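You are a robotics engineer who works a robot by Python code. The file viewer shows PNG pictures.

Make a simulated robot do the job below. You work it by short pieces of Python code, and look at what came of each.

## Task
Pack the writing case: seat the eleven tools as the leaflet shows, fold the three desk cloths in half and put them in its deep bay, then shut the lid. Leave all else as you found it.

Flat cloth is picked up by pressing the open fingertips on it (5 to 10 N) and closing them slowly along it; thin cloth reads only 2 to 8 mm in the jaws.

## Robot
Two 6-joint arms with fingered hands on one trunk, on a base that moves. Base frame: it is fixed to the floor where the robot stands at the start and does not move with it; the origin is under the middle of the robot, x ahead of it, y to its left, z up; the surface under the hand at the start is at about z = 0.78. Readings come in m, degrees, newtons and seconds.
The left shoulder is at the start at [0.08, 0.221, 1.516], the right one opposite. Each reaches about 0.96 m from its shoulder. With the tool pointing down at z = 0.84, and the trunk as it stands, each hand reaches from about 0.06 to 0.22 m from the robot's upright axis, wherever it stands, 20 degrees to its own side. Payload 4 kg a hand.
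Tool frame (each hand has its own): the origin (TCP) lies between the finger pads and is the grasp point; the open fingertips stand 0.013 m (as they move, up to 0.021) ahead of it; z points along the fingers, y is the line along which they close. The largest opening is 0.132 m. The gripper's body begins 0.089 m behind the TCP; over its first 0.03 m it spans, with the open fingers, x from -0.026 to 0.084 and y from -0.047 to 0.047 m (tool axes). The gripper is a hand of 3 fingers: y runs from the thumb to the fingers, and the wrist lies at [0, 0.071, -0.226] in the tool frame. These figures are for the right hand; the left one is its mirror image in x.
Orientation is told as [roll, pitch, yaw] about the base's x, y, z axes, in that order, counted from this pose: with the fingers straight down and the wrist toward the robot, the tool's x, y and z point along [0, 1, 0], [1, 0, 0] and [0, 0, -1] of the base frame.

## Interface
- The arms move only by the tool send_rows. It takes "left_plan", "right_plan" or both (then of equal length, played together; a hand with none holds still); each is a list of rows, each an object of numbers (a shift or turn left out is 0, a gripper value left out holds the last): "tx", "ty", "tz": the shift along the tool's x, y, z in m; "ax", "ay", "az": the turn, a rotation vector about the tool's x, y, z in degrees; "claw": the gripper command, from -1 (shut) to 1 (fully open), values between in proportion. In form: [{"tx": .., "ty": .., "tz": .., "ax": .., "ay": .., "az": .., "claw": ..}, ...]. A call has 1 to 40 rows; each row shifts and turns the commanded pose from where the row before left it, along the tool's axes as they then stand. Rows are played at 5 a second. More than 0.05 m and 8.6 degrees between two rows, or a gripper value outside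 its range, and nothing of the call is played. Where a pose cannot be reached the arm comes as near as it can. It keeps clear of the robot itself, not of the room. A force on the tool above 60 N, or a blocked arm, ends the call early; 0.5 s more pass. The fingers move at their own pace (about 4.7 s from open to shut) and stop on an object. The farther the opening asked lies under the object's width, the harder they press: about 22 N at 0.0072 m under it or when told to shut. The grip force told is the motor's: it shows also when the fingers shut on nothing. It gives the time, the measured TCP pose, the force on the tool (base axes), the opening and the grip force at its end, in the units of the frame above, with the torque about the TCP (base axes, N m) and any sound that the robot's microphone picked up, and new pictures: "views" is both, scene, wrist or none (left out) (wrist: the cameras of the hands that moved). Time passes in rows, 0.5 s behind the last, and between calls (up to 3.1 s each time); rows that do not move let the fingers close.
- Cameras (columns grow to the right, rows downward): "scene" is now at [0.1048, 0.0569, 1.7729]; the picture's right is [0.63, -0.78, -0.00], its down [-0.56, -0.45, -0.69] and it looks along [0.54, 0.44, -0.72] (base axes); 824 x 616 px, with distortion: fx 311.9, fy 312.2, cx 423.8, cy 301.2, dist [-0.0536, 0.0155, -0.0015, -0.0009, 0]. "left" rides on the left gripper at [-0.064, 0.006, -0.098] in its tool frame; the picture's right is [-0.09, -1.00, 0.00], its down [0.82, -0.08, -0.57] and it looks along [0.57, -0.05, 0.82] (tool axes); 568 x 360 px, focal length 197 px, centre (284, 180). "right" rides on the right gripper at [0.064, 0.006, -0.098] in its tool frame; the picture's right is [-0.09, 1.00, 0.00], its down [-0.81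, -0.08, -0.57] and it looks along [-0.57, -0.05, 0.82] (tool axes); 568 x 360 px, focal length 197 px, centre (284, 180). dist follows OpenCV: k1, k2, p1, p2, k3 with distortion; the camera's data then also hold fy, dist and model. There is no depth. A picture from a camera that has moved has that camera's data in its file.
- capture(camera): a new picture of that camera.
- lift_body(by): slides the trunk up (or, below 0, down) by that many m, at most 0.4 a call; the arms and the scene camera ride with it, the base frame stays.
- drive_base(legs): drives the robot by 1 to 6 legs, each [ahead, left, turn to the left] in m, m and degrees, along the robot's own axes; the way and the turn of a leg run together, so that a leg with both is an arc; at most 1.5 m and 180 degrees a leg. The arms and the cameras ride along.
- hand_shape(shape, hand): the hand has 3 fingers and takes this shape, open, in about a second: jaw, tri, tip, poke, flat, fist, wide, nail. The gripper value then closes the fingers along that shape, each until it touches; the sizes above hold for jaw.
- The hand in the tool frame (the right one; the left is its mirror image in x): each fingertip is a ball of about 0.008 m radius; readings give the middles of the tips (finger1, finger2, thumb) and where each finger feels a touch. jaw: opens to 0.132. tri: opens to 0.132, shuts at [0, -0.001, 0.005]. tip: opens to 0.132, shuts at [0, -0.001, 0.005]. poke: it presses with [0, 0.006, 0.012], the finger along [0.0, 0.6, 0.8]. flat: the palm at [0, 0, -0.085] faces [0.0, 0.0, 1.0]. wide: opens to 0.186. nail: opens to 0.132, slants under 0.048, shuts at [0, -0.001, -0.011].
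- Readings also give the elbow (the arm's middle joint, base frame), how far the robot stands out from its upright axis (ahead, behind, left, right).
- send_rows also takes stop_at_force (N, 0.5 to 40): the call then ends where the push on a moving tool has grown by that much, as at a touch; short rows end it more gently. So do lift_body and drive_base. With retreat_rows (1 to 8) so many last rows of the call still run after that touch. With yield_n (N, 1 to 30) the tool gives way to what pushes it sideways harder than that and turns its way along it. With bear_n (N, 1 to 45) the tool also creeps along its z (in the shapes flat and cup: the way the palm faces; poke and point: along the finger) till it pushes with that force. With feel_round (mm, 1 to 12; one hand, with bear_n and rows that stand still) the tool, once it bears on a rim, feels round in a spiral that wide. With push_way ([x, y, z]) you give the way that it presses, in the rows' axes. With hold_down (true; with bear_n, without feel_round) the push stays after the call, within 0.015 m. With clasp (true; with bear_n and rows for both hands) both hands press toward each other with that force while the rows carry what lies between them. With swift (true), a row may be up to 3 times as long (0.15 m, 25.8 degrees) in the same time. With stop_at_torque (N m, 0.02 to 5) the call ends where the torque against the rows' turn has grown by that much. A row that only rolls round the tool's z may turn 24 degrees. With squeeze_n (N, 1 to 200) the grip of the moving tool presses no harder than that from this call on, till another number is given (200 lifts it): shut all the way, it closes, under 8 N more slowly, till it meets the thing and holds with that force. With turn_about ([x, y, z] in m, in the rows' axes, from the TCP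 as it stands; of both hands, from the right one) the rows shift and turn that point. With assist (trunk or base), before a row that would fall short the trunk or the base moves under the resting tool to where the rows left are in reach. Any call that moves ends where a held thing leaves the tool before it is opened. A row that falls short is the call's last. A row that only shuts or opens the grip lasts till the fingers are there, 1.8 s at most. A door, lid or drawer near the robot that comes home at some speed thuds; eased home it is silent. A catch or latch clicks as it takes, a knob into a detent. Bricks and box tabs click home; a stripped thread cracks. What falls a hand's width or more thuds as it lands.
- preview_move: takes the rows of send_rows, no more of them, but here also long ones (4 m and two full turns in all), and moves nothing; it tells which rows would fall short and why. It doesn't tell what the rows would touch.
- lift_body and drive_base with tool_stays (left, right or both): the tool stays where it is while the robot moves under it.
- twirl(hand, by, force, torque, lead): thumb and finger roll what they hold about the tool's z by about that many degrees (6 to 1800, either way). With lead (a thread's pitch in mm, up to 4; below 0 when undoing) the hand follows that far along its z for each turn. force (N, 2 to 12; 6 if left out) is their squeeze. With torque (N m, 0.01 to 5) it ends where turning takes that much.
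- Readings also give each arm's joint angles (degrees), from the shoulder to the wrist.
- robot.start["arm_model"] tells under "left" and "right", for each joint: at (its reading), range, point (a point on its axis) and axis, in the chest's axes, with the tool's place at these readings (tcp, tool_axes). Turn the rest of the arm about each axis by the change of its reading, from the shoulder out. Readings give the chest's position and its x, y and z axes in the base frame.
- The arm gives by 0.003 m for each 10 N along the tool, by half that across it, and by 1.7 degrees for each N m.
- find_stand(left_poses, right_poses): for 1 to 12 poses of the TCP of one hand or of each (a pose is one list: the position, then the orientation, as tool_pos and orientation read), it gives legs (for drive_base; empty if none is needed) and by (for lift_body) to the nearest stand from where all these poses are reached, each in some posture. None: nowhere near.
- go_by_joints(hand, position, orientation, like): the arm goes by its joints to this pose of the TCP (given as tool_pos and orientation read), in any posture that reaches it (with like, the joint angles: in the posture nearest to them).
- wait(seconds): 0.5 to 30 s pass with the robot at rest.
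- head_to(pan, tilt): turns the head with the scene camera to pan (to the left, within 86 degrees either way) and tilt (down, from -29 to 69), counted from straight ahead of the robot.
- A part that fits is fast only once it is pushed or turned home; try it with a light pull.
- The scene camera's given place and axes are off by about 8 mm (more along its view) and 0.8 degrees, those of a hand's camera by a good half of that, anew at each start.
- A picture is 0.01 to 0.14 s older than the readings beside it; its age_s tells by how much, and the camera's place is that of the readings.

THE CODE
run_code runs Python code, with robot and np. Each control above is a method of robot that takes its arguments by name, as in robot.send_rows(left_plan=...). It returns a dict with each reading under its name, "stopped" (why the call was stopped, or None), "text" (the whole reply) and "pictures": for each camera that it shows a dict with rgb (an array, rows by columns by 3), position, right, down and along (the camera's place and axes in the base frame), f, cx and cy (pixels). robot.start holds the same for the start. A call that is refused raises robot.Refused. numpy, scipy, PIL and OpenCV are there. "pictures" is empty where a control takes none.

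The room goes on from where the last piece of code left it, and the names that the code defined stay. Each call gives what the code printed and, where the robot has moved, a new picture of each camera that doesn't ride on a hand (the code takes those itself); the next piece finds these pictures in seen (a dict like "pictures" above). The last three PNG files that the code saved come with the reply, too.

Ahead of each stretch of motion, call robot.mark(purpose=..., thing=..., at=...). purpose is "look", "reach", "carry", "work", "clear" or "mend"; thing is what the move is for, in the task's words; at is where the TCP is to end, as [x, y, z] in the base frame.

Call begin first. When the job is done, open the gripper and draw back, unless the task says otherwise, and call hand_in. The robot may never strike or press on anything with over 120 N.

Request:
begin()

```text
The code runs in /workdir/runs/start0.
clock: 0.0
left_tool_pos: [0.7283, 0.222, 0.9876]
left_orientation: [0.0, -28.6, 0.1]
left_wrist_force: [0.0, 0.0, 0.0]
left_wrist_torque: [0.0, 0.0, 0.0]
left_gripper_width: 0.1319
left_grasp_force: 0.0
left_shape: jaw
left_fingertips: [[-0.0117, 0.0746, 0.0049], [0.0118, 0.0742, 0.0049], [0.0003, -0.0748, 0.0036]]
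left_joint angles: [0.0, 36.7, 0.0, 57.1, 0.0, -105.0, 0.0]
left_elbow: [0.334, 0.221, 1.2381]
right_tool_pos: [0.563, 0.1112, 0.9856]
right_orientation: [-0.2, 0.0, 0.1]
right_wrist_force: [0.0, 0.0, 0.0]
right_wrist_torque: [0.0, 0.0, 0.0]
right_gripper_width: 0.1319
right_grasp_force: 0.1
right_shape: jaw
right_fingertips: [[0.0117, 0.0738, 0.0047], [-0.0116, 0.0734, 0.0055], [0.0, -0.0747, 0.0034]]
right_joint angles: [-31.1, 49.1, 0.0, 32.8, 21.4, -115.8, 34.6]
right_elbow: [0.344, -0.061, 1.299]
trunk travel left (down, up): [-0.768, 0.072]
robot x, y, heading: [-0.0018, -0.0009, 0.3]
stands out: [0.81, 0.29, 0.29, 0.32]
chest position: [0.0054, 0.0015, 1.5158]
chest axes: [[1.0, 0.0, -0.0036], [0.0, 1.0, -0.001], [0.0036, 0.001, 1.0]]
head pan, tilt: [38.8, 45.9]
at 0 s; pictures: scene
```

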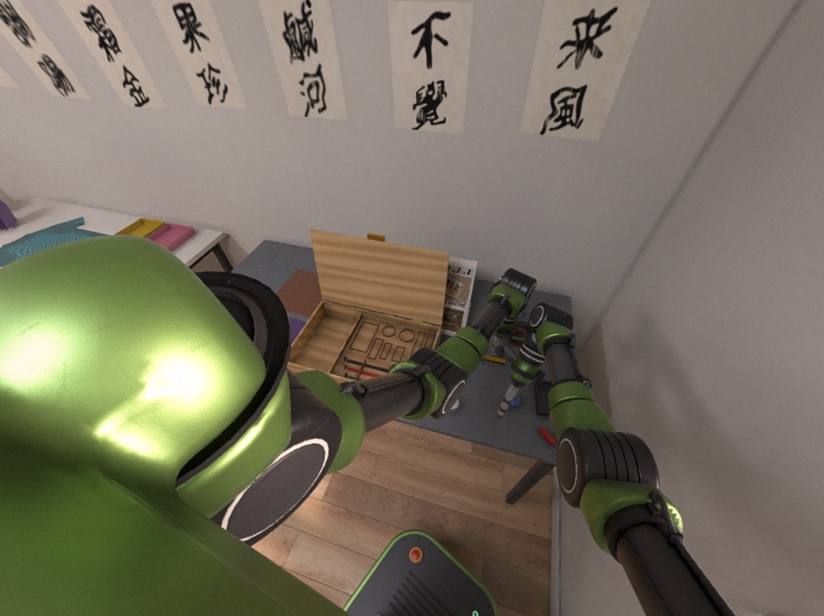

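```python
import pickle
from PIL import Image
print(robot.start.keys())
print(robot.start['arm_model'])
print(robot.start['text'])
def sv(p,name,scale=1):
    im=Image.fromarray(p['rgb'])
    if scale!=1: im=im.resize((int(im.width*scale),int(im.height*scale)),Image.LANCZOS)
    im.save(name)
P0={}
for c in ['scene','left','right']:
    r=robot.capture(camera=c)
    P0[c]=r['pictures'][c]
    print(c,{k:v for k,v in P0[c].items() if k!='rgb'})
sv(P0['scene'],'s.png',2);sv(P0['left'],'l.png',2);sv(P0['right'],'r.png',2)
```

```text
dict_keys(['stopped', 'text', 'clock', 'left_tool_pos', 'left_orientation', 'left_wrist_force', 'left_wrist_torque', 'left_gripper_width', 'left_grasp_force', 'left_shape', 'left_fingertips', 'left_joint angles', 'left_elbow', 'right_tool_pos', 'right_orientation', 'right_wrist_force', 'right_wrist_torque', 'right_gripper_width', 'right_grasp_force', 'right_shape', 'right_fingertips', 'right_joint angles', 'right_elbow', 'trunk travel left (down, up)', 'robot x, y, heading', 'stands out', 'chest position', 'chest axes', 'head pan, tilt', 'pictures', 'arm_model'])
{'left': {'at': [0.01, 36.66, 0.0, 57.09, -0.01, -104.97, 0.02], 'range': [[-107.0, 107.0], [-66.0, 124.0], [0.0, 0.0], [2.0, 147.0], [-164.0, 164.0], [-115.0, 115.0], [-172.0, 172.0]], 'point': [[0.0742, 0.2192, 0.1042], [0.0746, 0.2193, 0.0006], [0.1421, 0.2194, -0.0894], [0.3299, 0.2197, -0.2766], [0.4417, 0.2197, -0.3069], [0.6737, 0.2197, -0.2909], [0.6604, 0.2198, -0.3596]], 'axis': [[-0.0036, -0.001, 1.0], [0.0002, -1.0, -0.001], [0.0, 0.0, 0.0], [0.0002, -1.0, -0.001], [-0.9976, -0.0001, -0.069], [0.0002, -1.0, -0.0012], [0.191, -0.0011, 0.9816]], 'slides': [False, False, False, False, False, False, False], 'tcp': [0.7212, 0.22, -0.5225], 'tool_axes': [[-0.0005, 1.0, 0.0012],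 [0.8747, -0.0001, 0.4847], [0.4847, 0.0013, -0.8747]]}, 'right': {'at': [-31.11, 49.14, 0.0, 32.78, 21.43, -115.83, 34.56], 'range': [[-107.0, 107.0], [-66.0, 124.0], [0.0, 0.0], [2.0, 147.0], [-164.0, 164.0], [-115.0, 115.0], [-172.0, 172.0]], 'point': [[0.0742, -0.2224, 0.1038], [0.0746, -0.2223, 0.0002], [0.1477, -0.1783, -0.0731], [0.3394, -0.0627, -0.2154], [0.4278, -0.0094, -0.2679], [0.6251, 0.1096, -0.2998], [0.5804, 0.1095, -0.3538]], 'axis': [[0.0036, 0.001, -1.0], [0.5167, -0.8561, 0.001], [0.0, 0.0, 0.0], [0.5167, -0.8561, 0.001], [0.8481, 0.5117, -0.1371], [0.4383, -0.8231, -0.3609], [-0.6374, -0.0015, -0.7706]], 'slides': [False, False, False, False, False, False, False], 'tcp': [0.5559, 0.1093, -0.5259], 'tool_axes': [[-0.0014, 1.0, -0.0008], [1.0, 0.0014, 0.0071], [0.0071, -0.0008, -1.0]]}}
clock: 0.0
left_tool_pos: [0.7283, 0.222, 0.9876]
left_orientation: [0.0, -28.6, 0.1]
left_wrist_force: [0.0, 0.0, 0.0]
left_wrist_torque: [0.0, 0.0, 0.0]
left_gripper_width: 0.1319
left_grasp_force: 0.0
left_shape: jaw
left_fingertips: [[-0.0117, 0.0746, 0.0049], [0.0118, 0.0742, 0.0049], [0.0003, -0.0748, 0.0036]]
left_joint angles: [0.0, 36.7, 0.0, 57.1, 0.0, -105.0, 0.0]
left_elbow: [0.334, 0.221, 1.2381]
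right_tool_pos: [0.563, 0.1112, 0.9856]
right_orientation: [-0.2, 0.0, 0.1]
right_wrist_force: [0.0, 0.0, 0.0]
right_wrist_torque: [0.0, 0.0, 0.0]
right_gripper_width: 0.1319
right_grasp_force: 0.1
right_shape: jaw
right_fingertips: [[0.0117, 0.0738, 0.0047], [-0.0116, 0.0734, 0.0055], [0.0, -0.0747, 0.0034]]
right_joint angles: [-31.1, 49.1, 0.0, 32.8, 21.4, -115.8, 34.6]
right_elbow: [0.344, -0.061, 1.299]
trunk travel left (down, up): [-0.768, 0.072]
robot x, y, heading: [-0.0018, -0.0009, 0.3]
stands out: [0.81, 0.29, 0.29, 0.32]
chest position: [0.0054, 0.0015, 1.5158]
chest axes: [[1.0, 0.0, -0.0036], [0.0, 1.0, -0.001], [0.0036, 0.001, 1.0]]
head pan, tilt: [38.8, 45.9]
scene {'position': array([0.1048, 0.0569, 1.7729]), 'right': array([ 0.627 , -0.779 , -0.0015]), 'down': array([-0.5619, -0.451 , -0.6934]), 'along': array([ 0.5395,  0.4356, -0.7205]), 'f': 311.9, 'cx': 423.8, 'cy': 301.2, 'fy': 312.2, 'dist': array([-0.0536,  0.0155, -0.0015, -0.0009,  0.    ]), 'model': 'radial', 'age_s': 0.084}
left {'position': array([0.6862, 0.1577, 1.0751]), 'right': array([-0.8738, -0.0942, -0.477 ]), 'down': array([-0.3432,  0.8145,  0.4678]), 'along': array([ 0.3445,  0.5724, -0.7441]), 'f': 197.3, 'cx': 284.0, 'cy': 180.0, 'age_s': 0.077}
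right {'position': array([0.5693, 0.1741, 1.0839]), 'right': array([ 9.959e-01, -9.070e-02,  9.000e-04]), 'down': array([-0.0745, -0.8131,  0.5773]), 'along': array([-0.0516, -0.575 , -0.8165]), 'f': 197.3, 'cx': 284.0, 'cy': 180.0, 'age_s': 0.077}
at 0 s; pictures: s.png, l.png, r.png
```

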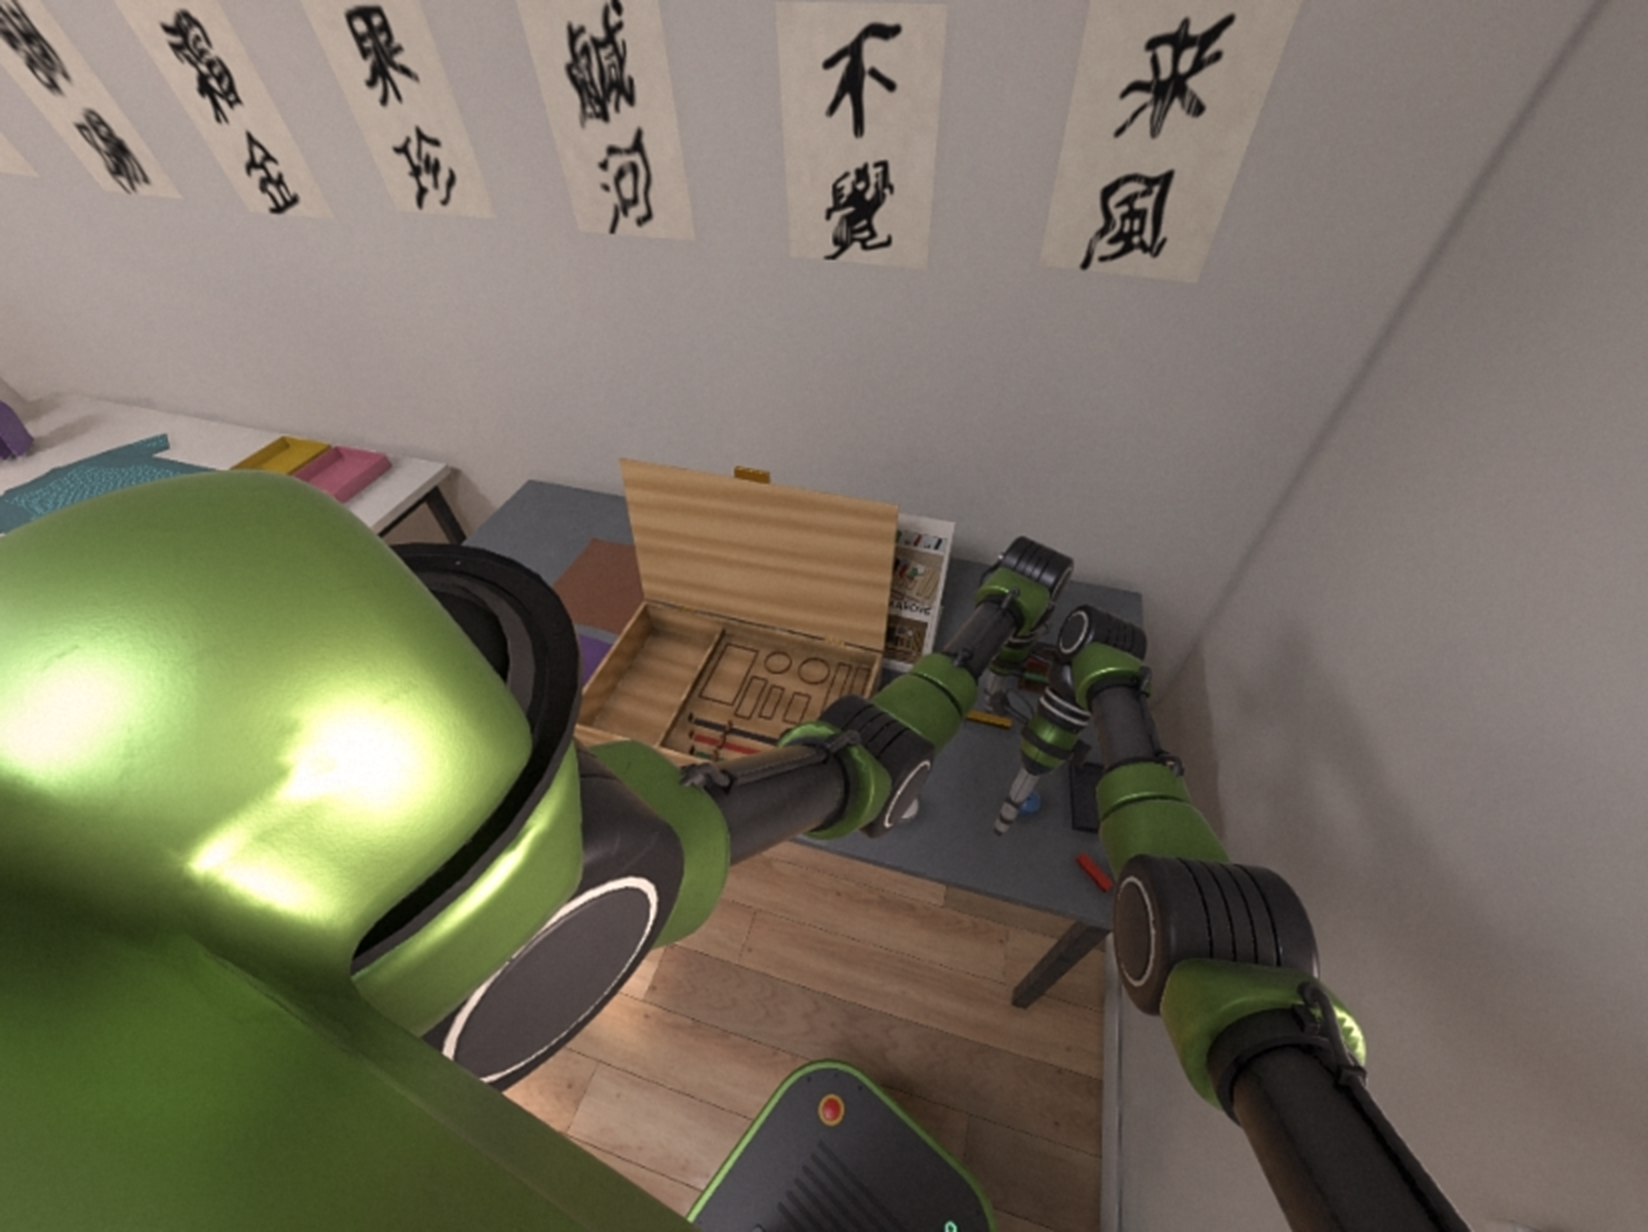

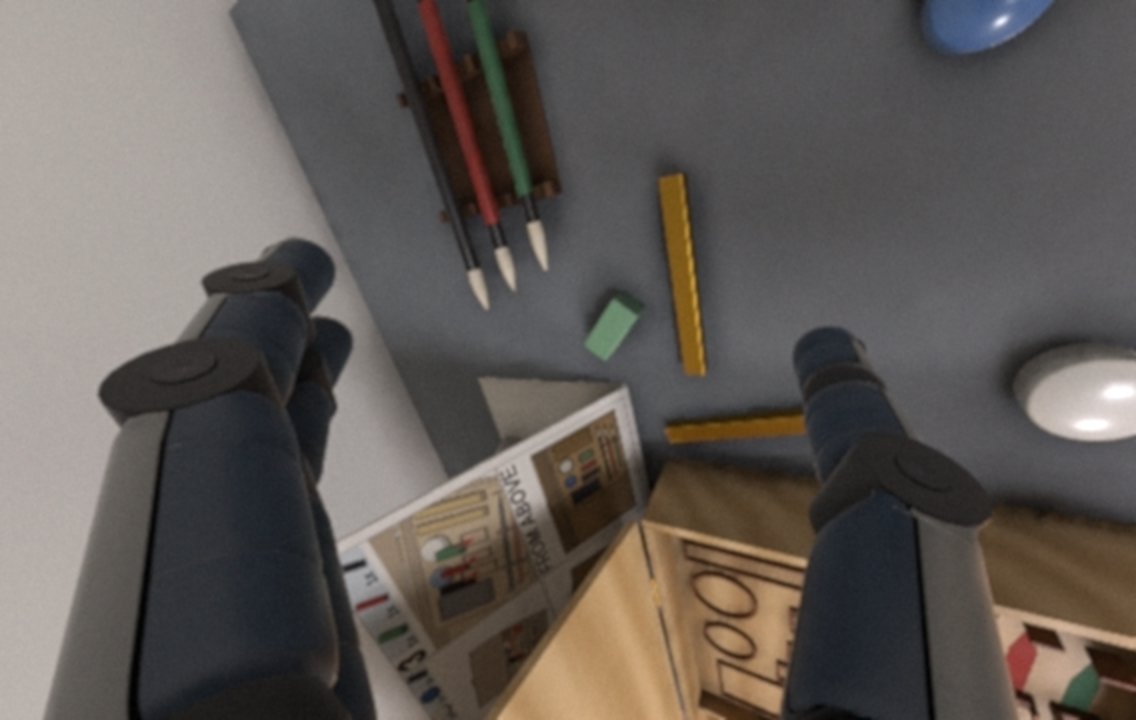

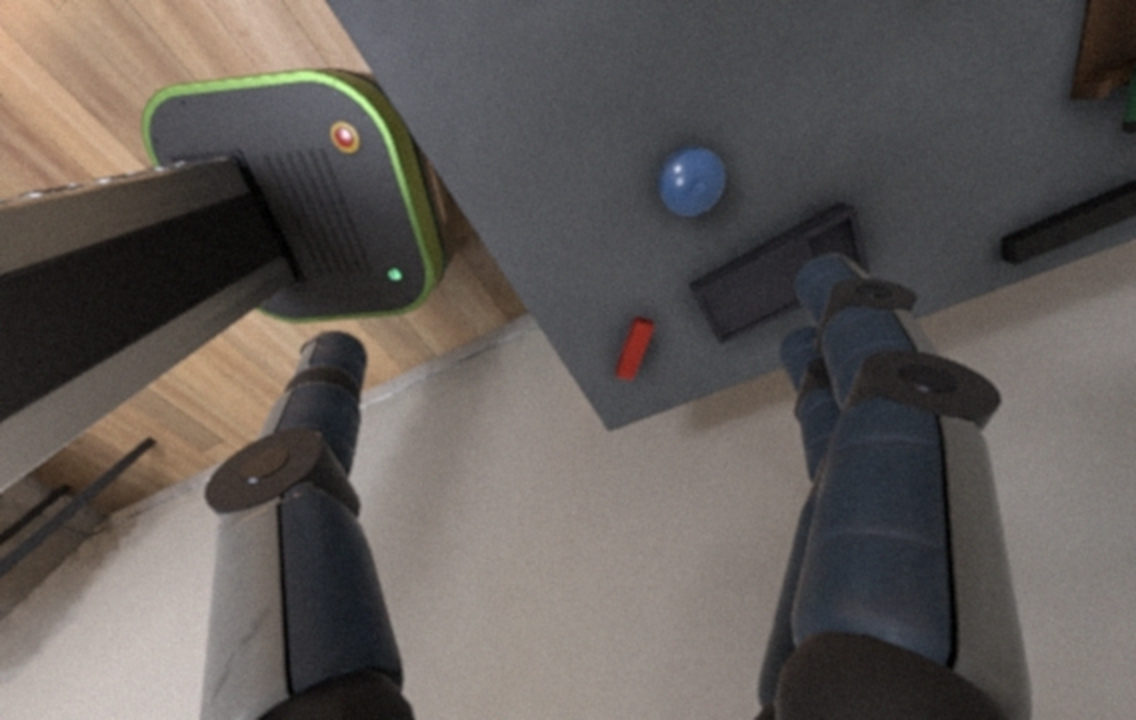

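```python
import cv2
from scipy.spatial.transform import Rotation as Rot
from PIL import ImageDraw
def camR(p): return np.array([p['right'],p['down'],p['along']])
def Kof(p): return np.array([[p['f'],0,p['cx']],[0,p.get('fy',p['f']),p['cy']],[0,0,1.]])
def proj(p,X):
    X=np.atleast_2d(np.array(X,float)); c=(X-p['position'])@camR(p).T
    z=np.where(c[:,2]>1e-4,c[:,2],np.nan)
    x=c[:,0]/z;y=c[:,1]/z
    d=p.get('dist')
    if d is not None:
        k1,k2,p1,p2,k3=d; r2=x*x+y*y; k=1+k1*r2+k2*r2**2+k3*r2**3
        x,y=x*k+2*p1*x*y+p2*(r2+2*x*x), y*k+p1*(r2+2*y*y)+2*p2*x*y
    return np.stack([p['f']*x+p['cx'],p.get('fy',p['f'])*y+p['cy']],1)
def ray(p,uv):
    uv=np.atleast_2d(np.array(uv,float))
    d=p.get('dist')
    n=cv2.undistortPoints(uv.reshape(-1,1,2),Kof(p),np.array(d) if d is not None else None).reshape(-1,2)
    v=np.c_[n,np.ones(len(n))]@camR(p)
    return v/np.linalg.norm(v,axis=1)[:,None]
def onz(p,uv,z):
    v=ray(p,uv); t=(z-p['position'][2])/v[:,2]
    return p['position']+v*t[:,None]
def tri(obs):
    A=np.zeros((3,3));b=np.zeros(3)
    for p,uv in obs:
        v=ray(p,uv)[0];M=np.eye(3)-np.outer(v,v);A+=M;b+=M@p['position']
    X=np.linalg.solve(A,b)
    return X,[np.round(proj(p,X)[0]-np.array(uv),1) for p,uv in obs]
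def top(p,xr,yr,z,res=0.001,grid=0.05,name=None):
    # picture up = +x, left = +y
    xs=np.arange(xr[1],xr[0],-res);ys=np.arange(yr[1],yr[0],-res)
    XX,YY=np.meshgrid(xs,ys,indexing='ij')
    uv=proj(p,np.c_[XX.ravel(),YY.ravel(),np.full(XX.size,z)]);uv=np.nan_to_num(uv,nan=-10)
    im=cv2.remap(p['rgb'],uv[:,0].reshape(XX.shape).astype('f4'),uv[:,1].reshape(XX.shape).astype('f4'),cv2.INTER_CUBIC)
    I=Image.fromarray(im);D=ImageDraw.Draw(I,'RGBA')
    if grid:
        for x in np.arange(np.ceil(xr[0]/grid)*grid,xr[1],grid):
            r=(xr[1]-x)/res;D.line([(0,r),(I.width,r)],fill=(255,255,0,60));D.text((2,r),'%.2f'%x,fill=(255,255,0,255))
        for y in np.arange(np.ceil(yr[0]/grid)*grid,yr[1],grid):
            c=(yr[1]-y)/res;D.line([(c,0),(c,I.height)],fill=(255,255,0,60));D.text((c,2),'%.2f'%y,fill=(255,255,0,255))
    if name:I.save(name)
    return I
def crop(p,box,s,name):
    im=Image.fromarray(p['rgb']).crop(box);im=im.resize((int(im.width*s),int(im.height*s)),Image.BICUBIC);im.save(name);return im
top(P0['scene'],(0.0,1.3),(-0.4,1.4),0.78,0.0015,0.1,'t.png')
crop(P0['scene'],(270,210,590,460),5,'s.png')
top(P0['left'],(0.3,1.2),(-0.1,0.8),0.78,0.001,0.1,'l.png')
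```

```text
at 0 s; pictures: t.png, s.png, l.png
```

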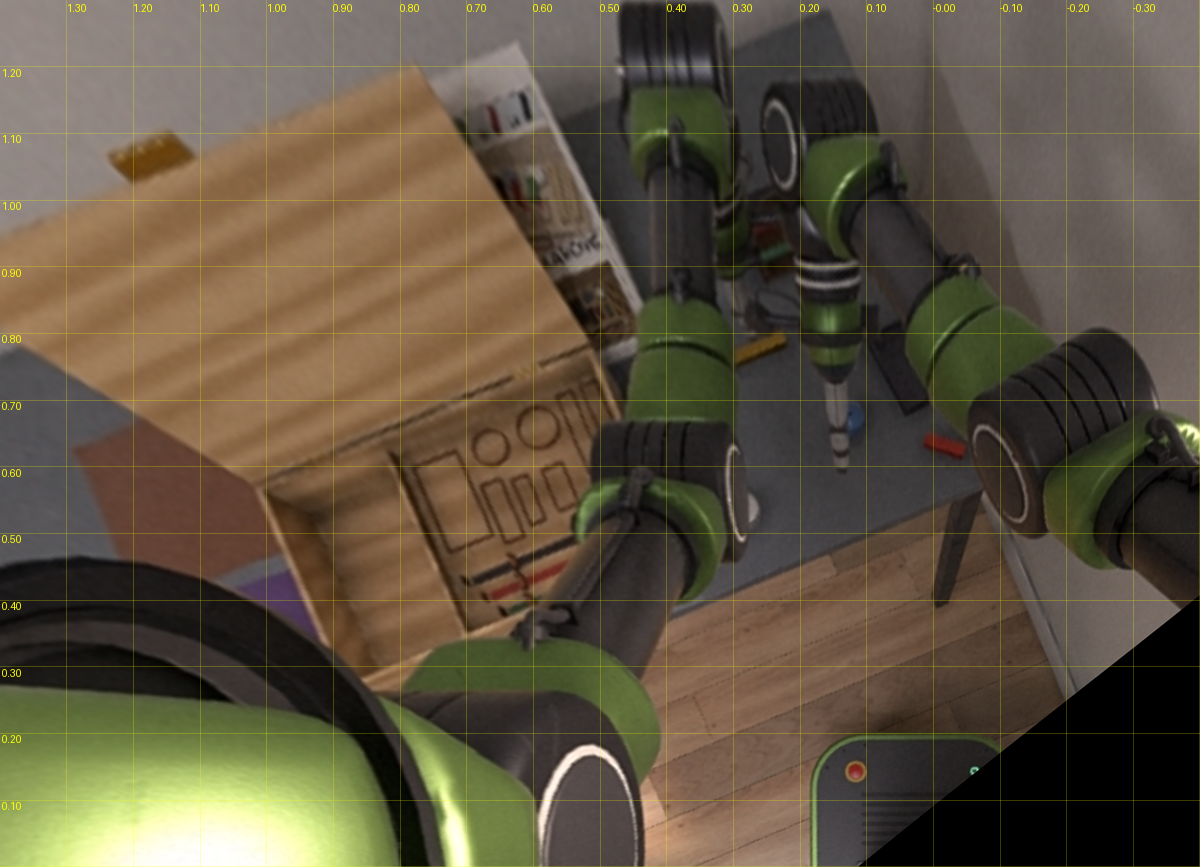

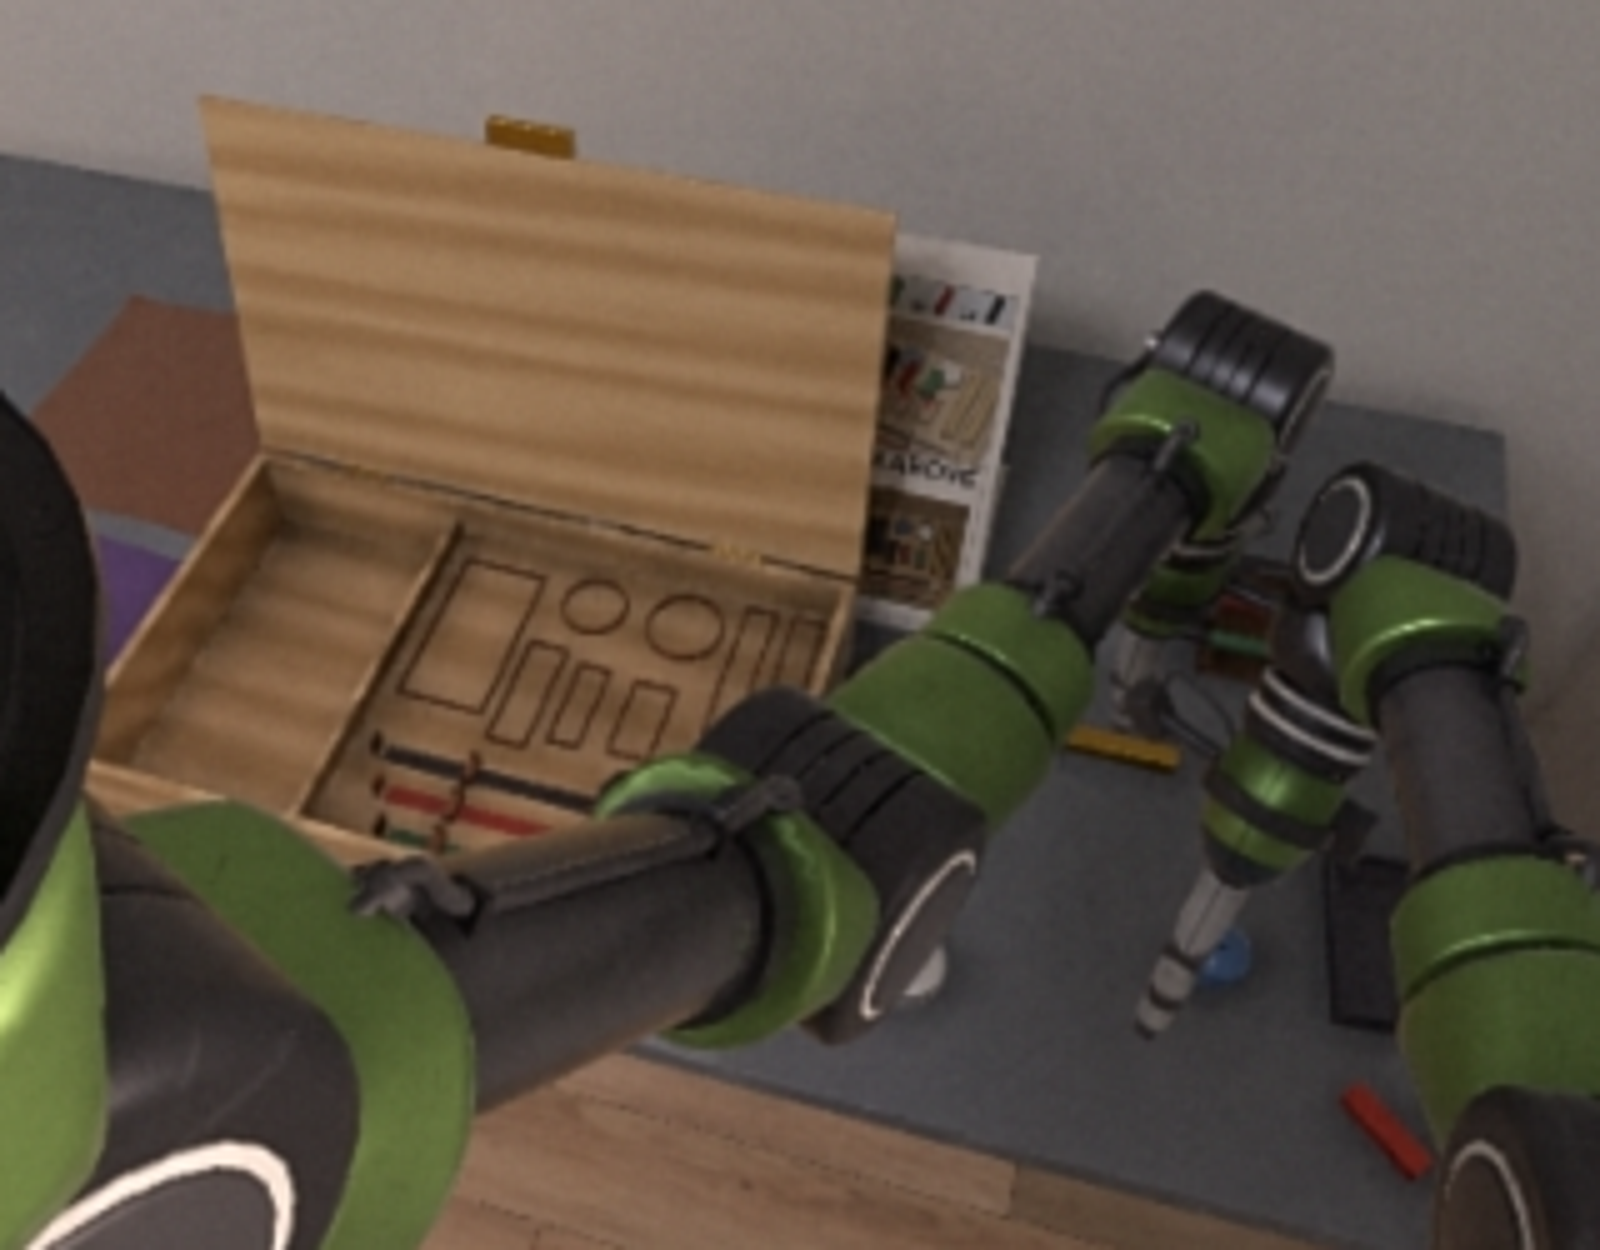

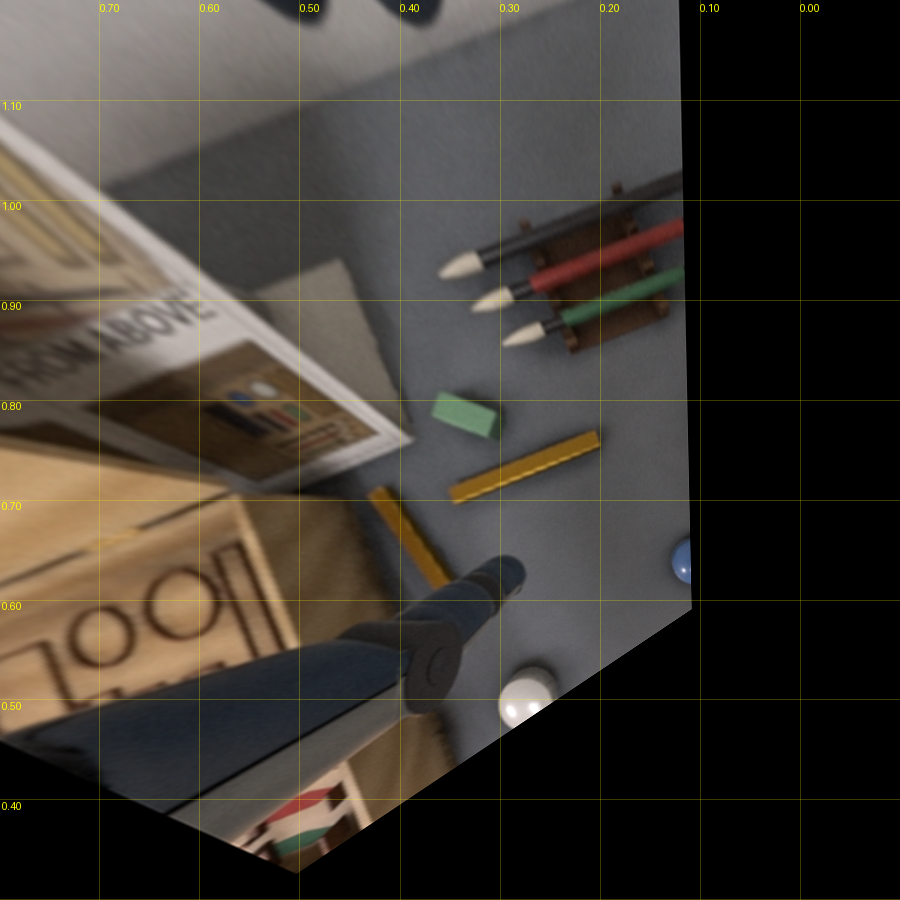

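```python
S=P0['scene'];L=P0['left'];R=P0['right']
def s5(x,y): return (270+x/5,210+y/5)
# triangulations
print('blue',tri([(S,s5(1222,955)),(R,(692/2,182/2)),(L,(985/2,5/2))]))
print('red far end',tri([(S,s5(1352,1092)),(R,(644/2,322/2))]))
print('table corner far right',tri([(S,s5(1503,435)),(L,(232/2,12/2))]))
print('table front right', onz(R,(611/2,430/2),0.78))
print('table front', onz(R,[(330/2,0),(520/2,300/2)],0.78), onz(S,[(790/2,838/2),(1100/2,923/2)],0.78))
print('table right', onz(R,[(925/2,316/2),(1135/2,240/2)],0.78))
print('table back', onz(S,[(528/2,481/2),(1141/2,593/2)],0.78))
print('baseboard S',onz(S,[(1104/2,960/2),(1102/2,1225/2)],0.0))
print('baseboard R',onz(R,[(528/2,313/2),(362/2,402/2),(110/2,517/2)],0.0))
print('leg foot',onz(S,[(1020/2,1005/2)],0.0))
crop(L,(150,170,340,360),6,'l.png')
top(R,(0.3,1.1),(-0.3,0.4),0.78,0.001,0.1,'r.png')
```

```text
blue (array([0.64423641, 0.11791142, 0.82633008]), [array([-0.5,  0.7]), array([ 3.7, -0.7]), array([ 3.7, -1.8])])
red far end (array([0.61774818, 0.01325574, 0.81619643]), [array([-1.1,  0.6]), array([2. , 1.5])])
table corner far right (array([1.31459858, 0.14296755, 0.74468895]), [array([2.3, 2.9]), array([-1.6,  7.9])])
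table front right [[ 0.58790383 -0.13624051  0.78      ]]
table front [[0.4371527  0.22419715 0.78      ]
 [0.5150599  0.02613588 0.78      ]] [[ 0.37421492  0.39603893  0.78      ]
 [ 0.56529829 -0.05721001  0.78      ]]
table right [[ 0.86548341 -0.02148568  0.78      ]
 [ 0.99935764  0.03359874  0.78      ]]
table back [[0.65711718 1.63742152 0.78      ]
 [1.28717297 0.15639972 0.78      ]]
baseboard S [[ 0.84799397 -0.19316321  0.        ]
 [ 0.37347784 -0.39808194  0.        ]]
baseboard R [[ 0.39339937 -0.40002727  0.        ]
 [-0.26197961 -0.70704364  0.        ]
 [-1.71179329 -1.2884905   0.        ]]
leg foot [[ 0.62326176 -0.07049806  0.        ]]
at 0 s; pictures: l.png, r.png
```

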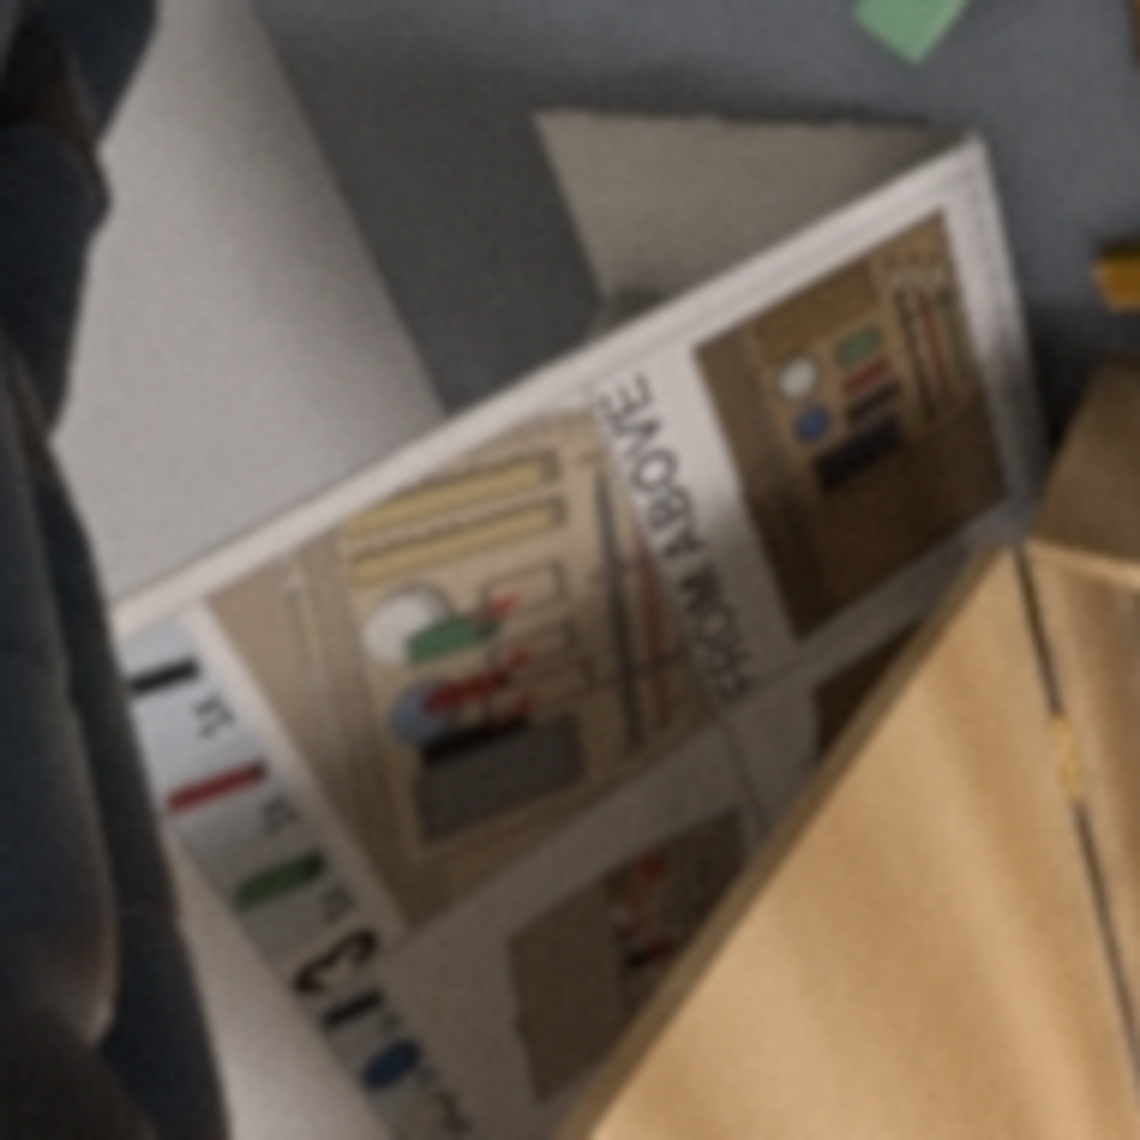

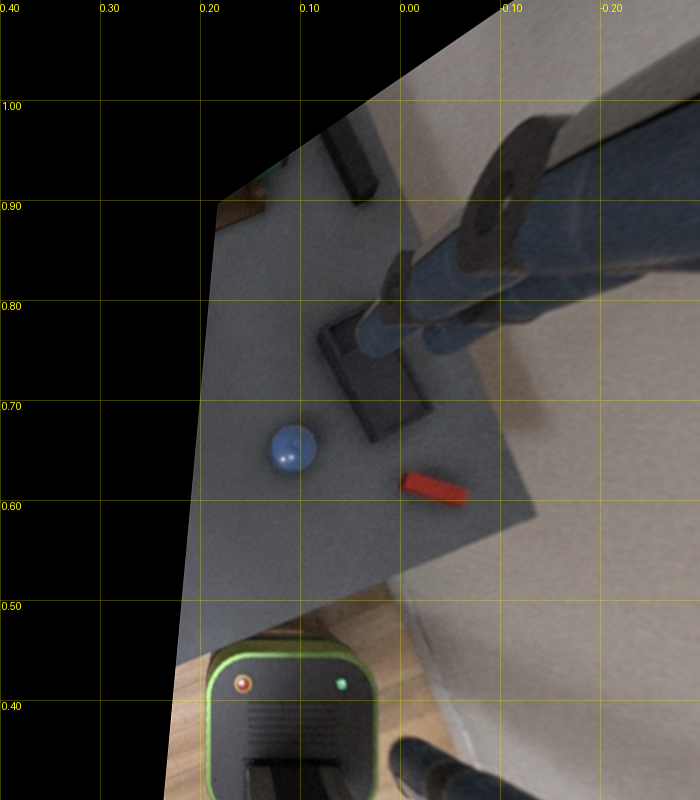

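```python
def l6(x,y): return (150+x/6,170+y/6)
TH=np.radians(22.7)
V=np.array([np.cos(TH),np.sin(TH),0]);W=np.array([-np.sin(TH),np.cos(TH),0]);Z=np.array([0,0,1.])
def T(X): X=np.array(X);return np.round(np.stack([X@V,X@W,X[...,2]],-1),4)
def B(v,w,z): return v*V+w*W+z*Z
for n,o in dict(above_tr=[(S,s5(967,503)),(L,l6(695,350))],p3_tr=[(S,s5(1010,340)),(L,l6(203,603))],redlist=[(S,s5(945,298)),(L,l6(217,788))],
   case_br=[(S,s5(857,582)),(L,l6(1018,545))],hinge=[(S,s5(735,552)),(L,l6(1068,758))],circ1=[(S,s5(685,627)),(L,(725/2,594/2))],circ2=[(S,s5(594,606)),(L,(729/2,640/2))],
   bar_end=[(S,s5(1178,755)),(L,(672/2,175/2))]).items():
    X,e=tri(o);print(n,X.round(3),T(X),e)
print('leaf BR',T(onz(L,l6(978,135),0.78)),'foot back',T(onz(L,l6(537,115),0.78)))
print('case back right bottom',T(onz(L,(667/2,461/2),0.78)),T(onz(L,(1135/2,523/2),0.78)))
for z in (0.85,0.87,0.89):
    print(z,T(onz(S,[s5(857,582),s5(264,452),s5(75,760)],z)))
for z in (1.1,1.15,1.2):
    print(z,T(onz(S,[s5(893,213),s5(200,97)],z)))
AM=robot.start['arm_model']
def rotm(a,t):
    a=np.array(a,float);a=a/np.linalg.norm(a);K=np.array([[0,-a[2],a[1]],[a[2],0,-a[0]],[-a[1],a[0],0]])
    return np.eye(3)+np.sin(t)*K+(1-np.cos(t))*K@K
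JI=[0,1,3,4,5,6]
def fk(h,q,full=False):
    m=AM[h];Rr=np.eye(3);t=np.zeros(3);pts=[];axs=[]
    for i in JI:
        p=np.array(m['point'][i]);pts.append(Rr@p+t);axs.append(Rr@np.array(m['axis'][i]))
        Ri=rotm(m['axis'][i],np.radians(q[i]-m['at'][i]))
        t=t+Rr@(p-Ri@p);Rr=Rr@Ri
    P=Rr@np.array(m['tcp'])+t;Q=Rr@np.array(m['tool_axes']).T
    return (P,Q,np.array(pts),np.array(axs)) if full else (P,Q)
R0=np.array([[0,1,0],[1,0,0],[0,0,-1.]]).T
def o2R(o): return Rot.from_euler('xyz',o,degrees=True).as_matrix()@R0
def R2o(Q): return Rot.from_matrix(Q@R0.T).as_euler('xyz',degrees=True)
st=robot.start
for h in ('left','right'):
    P,Q=fk(h,st[h+'_joint angles']);C=np.array(st['chest axes']).T
    print(C@P+st['chest position'],st[h+'_tool_pos'],R2o(C@Q))
```

```text
above_tr [0.819 0.443 0.872] [0.9267 0.0923 0.8721] [array([-1.1,  3.3]), array([-7.2,  1.8])]
p3_tr [0.888 0.464 0.99 ] [0.9984 0.0858 0.9903] [array([-1.5,  1.4]), array([-5.3, -0.3])]
redlist [0.876 0.518 1.009] [1.0079 0.1394 1.0094] [array([-1.6,  1.7]), array([-5.9,  0.2])]
case_br [0.709 0.463 0.867] [0.833  0.153  0.8673] [array([-0.2,  3.2]), array([-6.3,  2.9])]
hinge [0.675 0.552 0.866] [0.8355 0.2489 0.8664] [array([-0.4,  3.4]), array([-6.1,  2.7])]
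circ1 [0.616 0.55  0.834] [0.7804 0.2701 0.8343] [array([0.1, 3.5]), array([-6. ,  3.2])]
circ2 [0.589 0.619 0.834] [0.7821 0.344  0.8337] [array([-0.1,  3.1]), array([-5.1,  2.6])]
bar_end [0.74  0.2   0.862] [ 0.7597 -0.1014  0.862 ] [array([2.4, 1.6]), array([-2.3, 10.1])]
leaf BR [[0.8499 0.0642 0.78  ]] foot back [[1.0436 0.0629 0.78  ]]
case back right bottom [[0.8235 0.152  0.78  ]] [[0.5333 0.148  0.78  ]]
0.85 [[0.862  0.1586 0.85  ]
 [0.8601 0.663  0.85  ]
 [0.5539 0.6441 0.85  ]]
0.87 [[0.8459 0.1554 0.87  ]
 [0.844  0.6489 0.87  ]
 [0.5445 0.6304 0.87  ]]
0.89 [[0.8298 0.1522 0.89  ]
 [0.828  0.6348 0.89  ]
 [0.535  0.6167 0.89  ]]
1.1 [[0.9929 0.1748 1.1   ]
 [0.9896 0.7255 1.1   ]]
1.15 [[0.9279 0.1627 1.15  ]
 [0.9249 0.6724 1.15  ]]
1.2 [[0.8629 0.1507 1.2   ]
 [0.8602 0.6194 1.2   ]]
[0.72500745 0.22079238 0.99097757] [0.7283, 0.222, 0.9876] [-3.09936120e-03 -2.88059960e+01  9.47005348e-04]
[0.55939969 0.10995215 0.98743026] [0.563, 0.1112, 0.9856] [-0.15140367 -0.22339228  0.0335044 ]
at 0 s; pictures: none, as the robot has not moved
```

```python
def sub1(a,u,v):
    a=a/np.linalg.norm(a);u=u-a*(a@u);v=v-a*(a@v)
    return np.arctan2(a@np.cross(u,v),u@v)
def wrap(d): return (d+180)%360-180
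def ik(h,P,Q):
    m=AM[h];pt=np.array(m['point']);ax=np.array(m['axis']);at=np.array(m['at']);rg=np.array(m['range'])
    ax=ax/np.maximum(np.linalg.norm(ax,axis=1),1e-9)[:,None]
    Q0=np.array(m['tool_axes']).T;wl=Q0.T@(pt[5]-np.array(m['tcp']))
    Pw=P+Q@wl;s=pt[1];e=pt[3];w=pt[5]
    d=np.linalg.norm(Pw-s);l1=np.linalg.norm(e-s);l2=np.linalg.norm(w-e)
    c=(d*d-l1*l1-l2*l2)/(2*l1*l2)
    if abs(c)>1: return []
    t4=np.arccos(c)-sub1(ax[3],e-s,w-e)
    w1=e+rotm(ax[3],t4)@(w-e)
    t1=sub1(ax[0],w-s,Pw-s);R1=rotm(ax[0],t1)
    t2=sub1(ax[1],w1-s,R1.T@(Pw-s))
    Ra=R1@rotm(ax[1],t2)@rotm(ax[3],t4)
    M=Ra.T@Q@Q0.T
    a5,a6,a7=ax[4],ax[5],ax[6];g=M@a7
    out=[]
    ang=np.arccos(np.clip(a5@g,-1,1));base=sub1(a6,a7,a5)
    for sg in (1,-1):
        t6=base+sg*ang;R6=rotm(a6,t6)
        t5=sub1(a5,R6@a7,g);R56=rotm(a5,t5)@R6
        N=R56.T@M;t7=sub1(a7,a6,N@a6)
        q=wrap(at+np.degrees([t1,t2,0,t4,t5,t6,t7]))
        mg=min(min(q[i]-rg[i,0],rg[i,1]-q[i]) for i in JI)
        out.append((mg,q))
    return sorted(out,key=lambda x:-x[0])
for h in ('left','right'):
    P,Q=fk(h,st[h+'_joint angles']);print(ik(h,P,Q))
def Rz(d): return rotm([0,0,1],np.radians(d))
THd=22.7
def Qt(yaw,pitch=0,roll=0):  # table-relative orientation
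    return Rz(THd)@o2R([roll,pitch,0]) @ np.eye(3) if yaw is None else Rz(THd)@Rot.from_euler('y',pitch,degrees=True).as_matrix()@Rot.from_euler('x',roll,degrees=True).as_matrix()@Rz(yaw)@R0
def chest(v,w,hd,z): return B(v,w,z)+Rz(THd+hd)@np.array([0.007,0.002,0]),Rz(THd+hd)
def iks(h,stand,P,Q):
    c,C=chest(*stand);return ik(h,C.T@(P-c),C.T@Q)
def yawmap(h,stand,v,w,z,pitch=0):
    s=''
    for y in range(-180,180,10):
        r=iks(h,stand,B(v,w,z),Qt(y,pitch))
        s+=('.' if not r or r[0][0]<0 else ('+' if r[0][0]<8 else ('A' if r[0][1][5]<0 else 'B')))
        if y in(-100,-10,80): s+='|'
    return s
pts=dict(red=(.553,-.264,.79),stone=(.678,-.257,.79),black=(.886,-.317,.79),blue=(.637,-.147,.79),brush=(.96,-.178,.81),green=(.85,0,.79),bar1=(.78,-.03,.79),bar2=(.746,.1,.79),white=(.565,.056,.79),
  s_bar=(.73,.19,.84),s_stone=(.73,.43,.84),s_white=(.78,.27,.84),s_brush=(.58,.3,.85),s_up=(.58,.3,.98))
for stand in [(0.3,0.15,0,1.35),(0.3,0.1,0,1.30),(0.3,0.2,0,1.25),(0.33,0.05,0,1.38)]:
    print(stand)
    for k,p in pts.items(): print('%8s'%k,yawmap('right',stand,*p),'  ',yawmap('left',stand,*p))
```

```text
[(np.float64(9.99778055472359), array([ 1.28225789e-04,  3.66995381e+01,  0.00000000e+00,  5.71021856e+01,
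        1.29908800e-03, -1.05002219e+02, -2.02904751e-03])), (np.float64(-15.993475442456031), array([ 1.28225789e-04,  3.66995381e+01,  0.00000000e+00,  5.71021856e+01,
       -1.79993475e+02,  1.04997504e+02, -1.79998826e+02]))]
[(np.float64(-0.8020283989764607), array([ -31.09996073,   49.10054715,    0.        ,   32.80094579,
       -158.59752652,  115.8020284 , -145.4021734 ])), (np.float64(-0.8030327346315005), array([ -31.09996073,   49.10054715,    0.        ,   32.80094579,
         21.40006322, -115.80303273,   34.59898036]))]
(0.3, 0.15, 0, 1.35)
     red AABB++...|.........|....+BBAA|AAAA.+AAA    .........|.........|....BAAAA|A..AAAAAA
   stone AAAABB++.|.........|.....+BBB|AAAAA+.AA    .........|.........|........B|AA++AAB..
   black AAAAAABBB|++++.....|.+++BBBBA|AAAAAA.+A    .........|.........|.........|.........
    blue AAAAABB++|.........|.......+B|BAAAAAA.+    AAABBBB++|......A+B|BBBBAAAAA|AA+.AAAAA
   brush +AAAAAAAB|BBB++....|...++BBBB|AAAAAAA+.    .........|.........|.........|.........
   green +.+AAAAAA|BB++.....|........+|+BBAAAAAA    AAAAAABBA|.........|..BBBAAAA|AAAA+.+AA
    bar1 ..AAAAAAB|B++......|.........|+BBAAAAAA    AAAABBBB+|+++++++++|++BBBBAAA|AAAA..AAA
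    bar2 AA..AAAAA|ABB++....|.........|.++BBAAAA    AAAABB++.|.........|....+BBBA|AAAAA.+AA
   white AAA++AAAB|BBBB+....|.........|...+BBBBB    ABB++....|.........|..++BBAAA|AA+.+AAAA
   s_bar AAA..+AAA|ABBB+....|.........|...++BBAA    AAAABB+..|.........|......++B|BAAAA+.+A
 s_stone AAAAA..AA|AAAAABBBB|+B.......|.B+BBBBAA    +.+AAAABB|++.......|.........|.++BBAAAA
 s_white AAA+.+AAA|AABBB+...|.........|...+BBBAA    AAAAABB++|.........|.......++|BBAAAAA..
 s_brush BAAAA+.+A|AAAABB+..|.........|......++B    +++BBB+..|.........|........+|BBB++++.+
    s_up ++BAA+..+|ABB+.....|.........|.........    .........|.........|.........|.........
(0.3, 0.1, 0, 1.3)
     red BBBB+....|.........|......+BB|BBBA+.AAB    ABBBB+B..|.......+B|BBBAAAAAA|A..AAAAAA
   stone AAAABB+..|.........|.......+B|BAAAAA..A    AAAB.....|.........|...AAAAAA|AA+.AAAAA
   black AAAAABBB+|+........|.....++BB|AAAAAA+.+    .........|.........|.........|.........
    blue +AABBBBB+|.........|.........|+BBBBAAA.    ABBB+....|.........|.++BBBAAA|AA+.+AAAA
   brush .AAAAAABB|B++......|......++B|BBAAAAAA.    .........|.........|.........|.........
   green A..AAAAAB|BB+......|.........|.+BBBAAAA    AAAABBB++|.........|...++BBBA|AAAAA..AA
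    bar1 +.+AAAAAB|B+.......|.........|.++BBAAAA    AAABBB+..|.........|...++BBBA|AAAA+.+AA
    bar2 AA+.+AAAA|ABB+.....|.........|...+BBBAA    AAABBB+..|.........|......+BB|AAAAA+.+A
   white BAAA.+AAB|BBBB+....|.........|.....+BBB    ABB+.....|.........|....+BBAA|AAA..AAAA
   s_bar AAA+.+AAA|ABB++....|.........|.....+BBA    AAAAB++..|.........|........+|BBAAAA+.+
 s_stone AAAAA+.+A|AAAAABBBB|.........|....BBBAA    A..+AAABB|++.......|.........|...+BBAAA
 s_white AAA+..AAA|AABBB+...|.........|....+BBBA    .AAAABB+.|.........|.........|++BBAAA+.
 s_brush BBAAA+..+|AAABB++..|.........|.......++    .....++..|.........|.........|.+++.....
    s_up .+++A+..+|A+++.....|.........|.........    .........|.........|.........|.........
(0.3, 0.2, 0, 1.25)
     red BB+......|.........|.....+BBB|BAA..AABB    .........|.........|....BAAAA|A..AAAAAB
   stone AABB+....|.........|......++B|BAAA+.+AA    .........|.........|.........|AA.+AA...
   black AAAABBB+.|.........|....++BBB|AAAAA+.+A    .........|.........|.........|.........
    blue ABBB++...|.........|........+|BBBB++..+    ABBB++++.|.......++|+BBBBAAAA|A+..AAAAA
   brush AAAAABBB+|+........|......++B|BAAAAA+..    .........|.........|.........|.........
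   green ..AAAABB+|+........|.........|.+BBAAAA+    AAAABBB++|+........|.++BBBBAA|AAAA+.+AA
    bar1 .+AAAAB++|.........|.........|.+BBAAAA+    AABBB++..|.........|..++BBBAA|AAA+.+AAA
    bar2 A+.+AAABB|++.......|.........|...+BBAAA    AABB++...|.........|.....+BBB|AAAA+.+AA
   white .......++|+........|.........|....++++.    B++......|.........|....+BBAA|AA..+AAAB
   s_bar AA+.+AAAB|B+.......|.........|.....++BA    AAB++....|.........|........+|BBAA+..+A
 s_stone AAAA+..AA|AABBB+...|.........|.....++BB    .+AAAB++.|.........|.........|...+BBAA+
 s_white AA+..+AAA|BB++.....|.........|.....+BBA    AAABB+...|.........|.........|+BBAAA+.+
 s_brush +BAAA..+A|ABB+.....|.........|........+    .........|.........|.........|.........
    s_up .........|.........|.........|.........    .........|.........|.........|.........
(0.33, 0.05, 0, 1.38)
     red ABBBBB++.|.........|.....+BBB|BBBAA++AA    AABBBB+++|....+++BB|BBAAAAAAA|A..AAAAAA
   stone AAAAAABB+|.........|......+BB|BAAAAAA.+    AAAAA....|.........|.AAAAAAAA|AA+.AAAAA
   black AAAAAAABB|B++......|....++BBB|AAAAAAA.+    .........|.........|.........|.........
    blue +.AAAAAAB|B++......|........+|+BBAAAAAA    AABBB++..|.........|++BBBAAAA|AA+.AAAAA
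   brush .+AAAAAAA|BBB+++...|....+++BB|BAAAAAAA+    .........|.........|.........|.........
   green A+.+AAAAA|ABBB++...|........+|+BBBAAAAA    AAAAABBBB|++.......|..++BBBAA|AAAAA+.AA
    bar1 A+.+AAAAA|ABB++....|.........|++BBAAAAA    AAAABBB++|.........|..++BBBAA|AAAA+.+AA
    bar2 AAA+.+AAA|AAABB++..|.........|..+BBBAAA    AAAAABB++|.........|.....+BBB|AAAAAA.+A
   white AAAAA+.AA|AAAABB++.|.........|....++BBA    AABB++...|.........|..++BBAAA|AAA++AAAA
   s_bar AAAA+.+AA|AAABBB+..|.........|...++BBAA    AAAAABB++|.........|.......++|BBAAAAA..
 s_stone .AAAAA.+A|AAAB.....|.........|.........    AA+.AAAAA|BBB+.....|.........|..++BBAAA
 s_white AAAA+.+AA|AAAABBBB+|++.......|+++BBBBAA    .+AAAAABB|+........|.........|+BBAAAAA+
 s_brush BAAAAA+.+|AAAAABBB+|.........|......+BB    +.++BBBBB|++.......|.........|.++BBBBB+
    s_up +BBAAA+.+|AAABB++..|.........|........+    .........|.........|.........|.........
at 0 s; pictures: none, as the robot has not moved
```

```python
def rect(p,O,A,Bv,ar,br,res,name=None):
    a=np.arange(ar[0],ar[1],res);b=np.arange(br[0],br[1],res)
    BB,AA=np.meshgrid(b,a,indexing='ij')
    X=O+AA.ravel()[:,None]*A+BB.ravel()[:,None]*Bv
    uv=np.nan_to_num(proj(p,X),nan=-10)
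    im=cv2.remap(p['rgb'],uv[:,0].reshape(AA.shape).astype('f4'),uv[:,1].reshape(AA.shape).astype('f4'),cv2.INTER_CUBIC)
    I=Image.fromarray(im)
    if name:I.save(name)
    return I
tl=np.radians(35);LU=np.sin(tl)*V+np.cos(tl)*Z;LO=B(0.85,0.064,0.78)
rect(L,LO,-W,-LU,(-0.45,0.03),(-0.38,0.02),0.0004,'l.png')
rect(S,LO,-W,-LU,(-0.45,0.03),(-0.38,0.02),0.0008,'s.png')
```

```text
at 0 s; pictures: l.png, s.png
```

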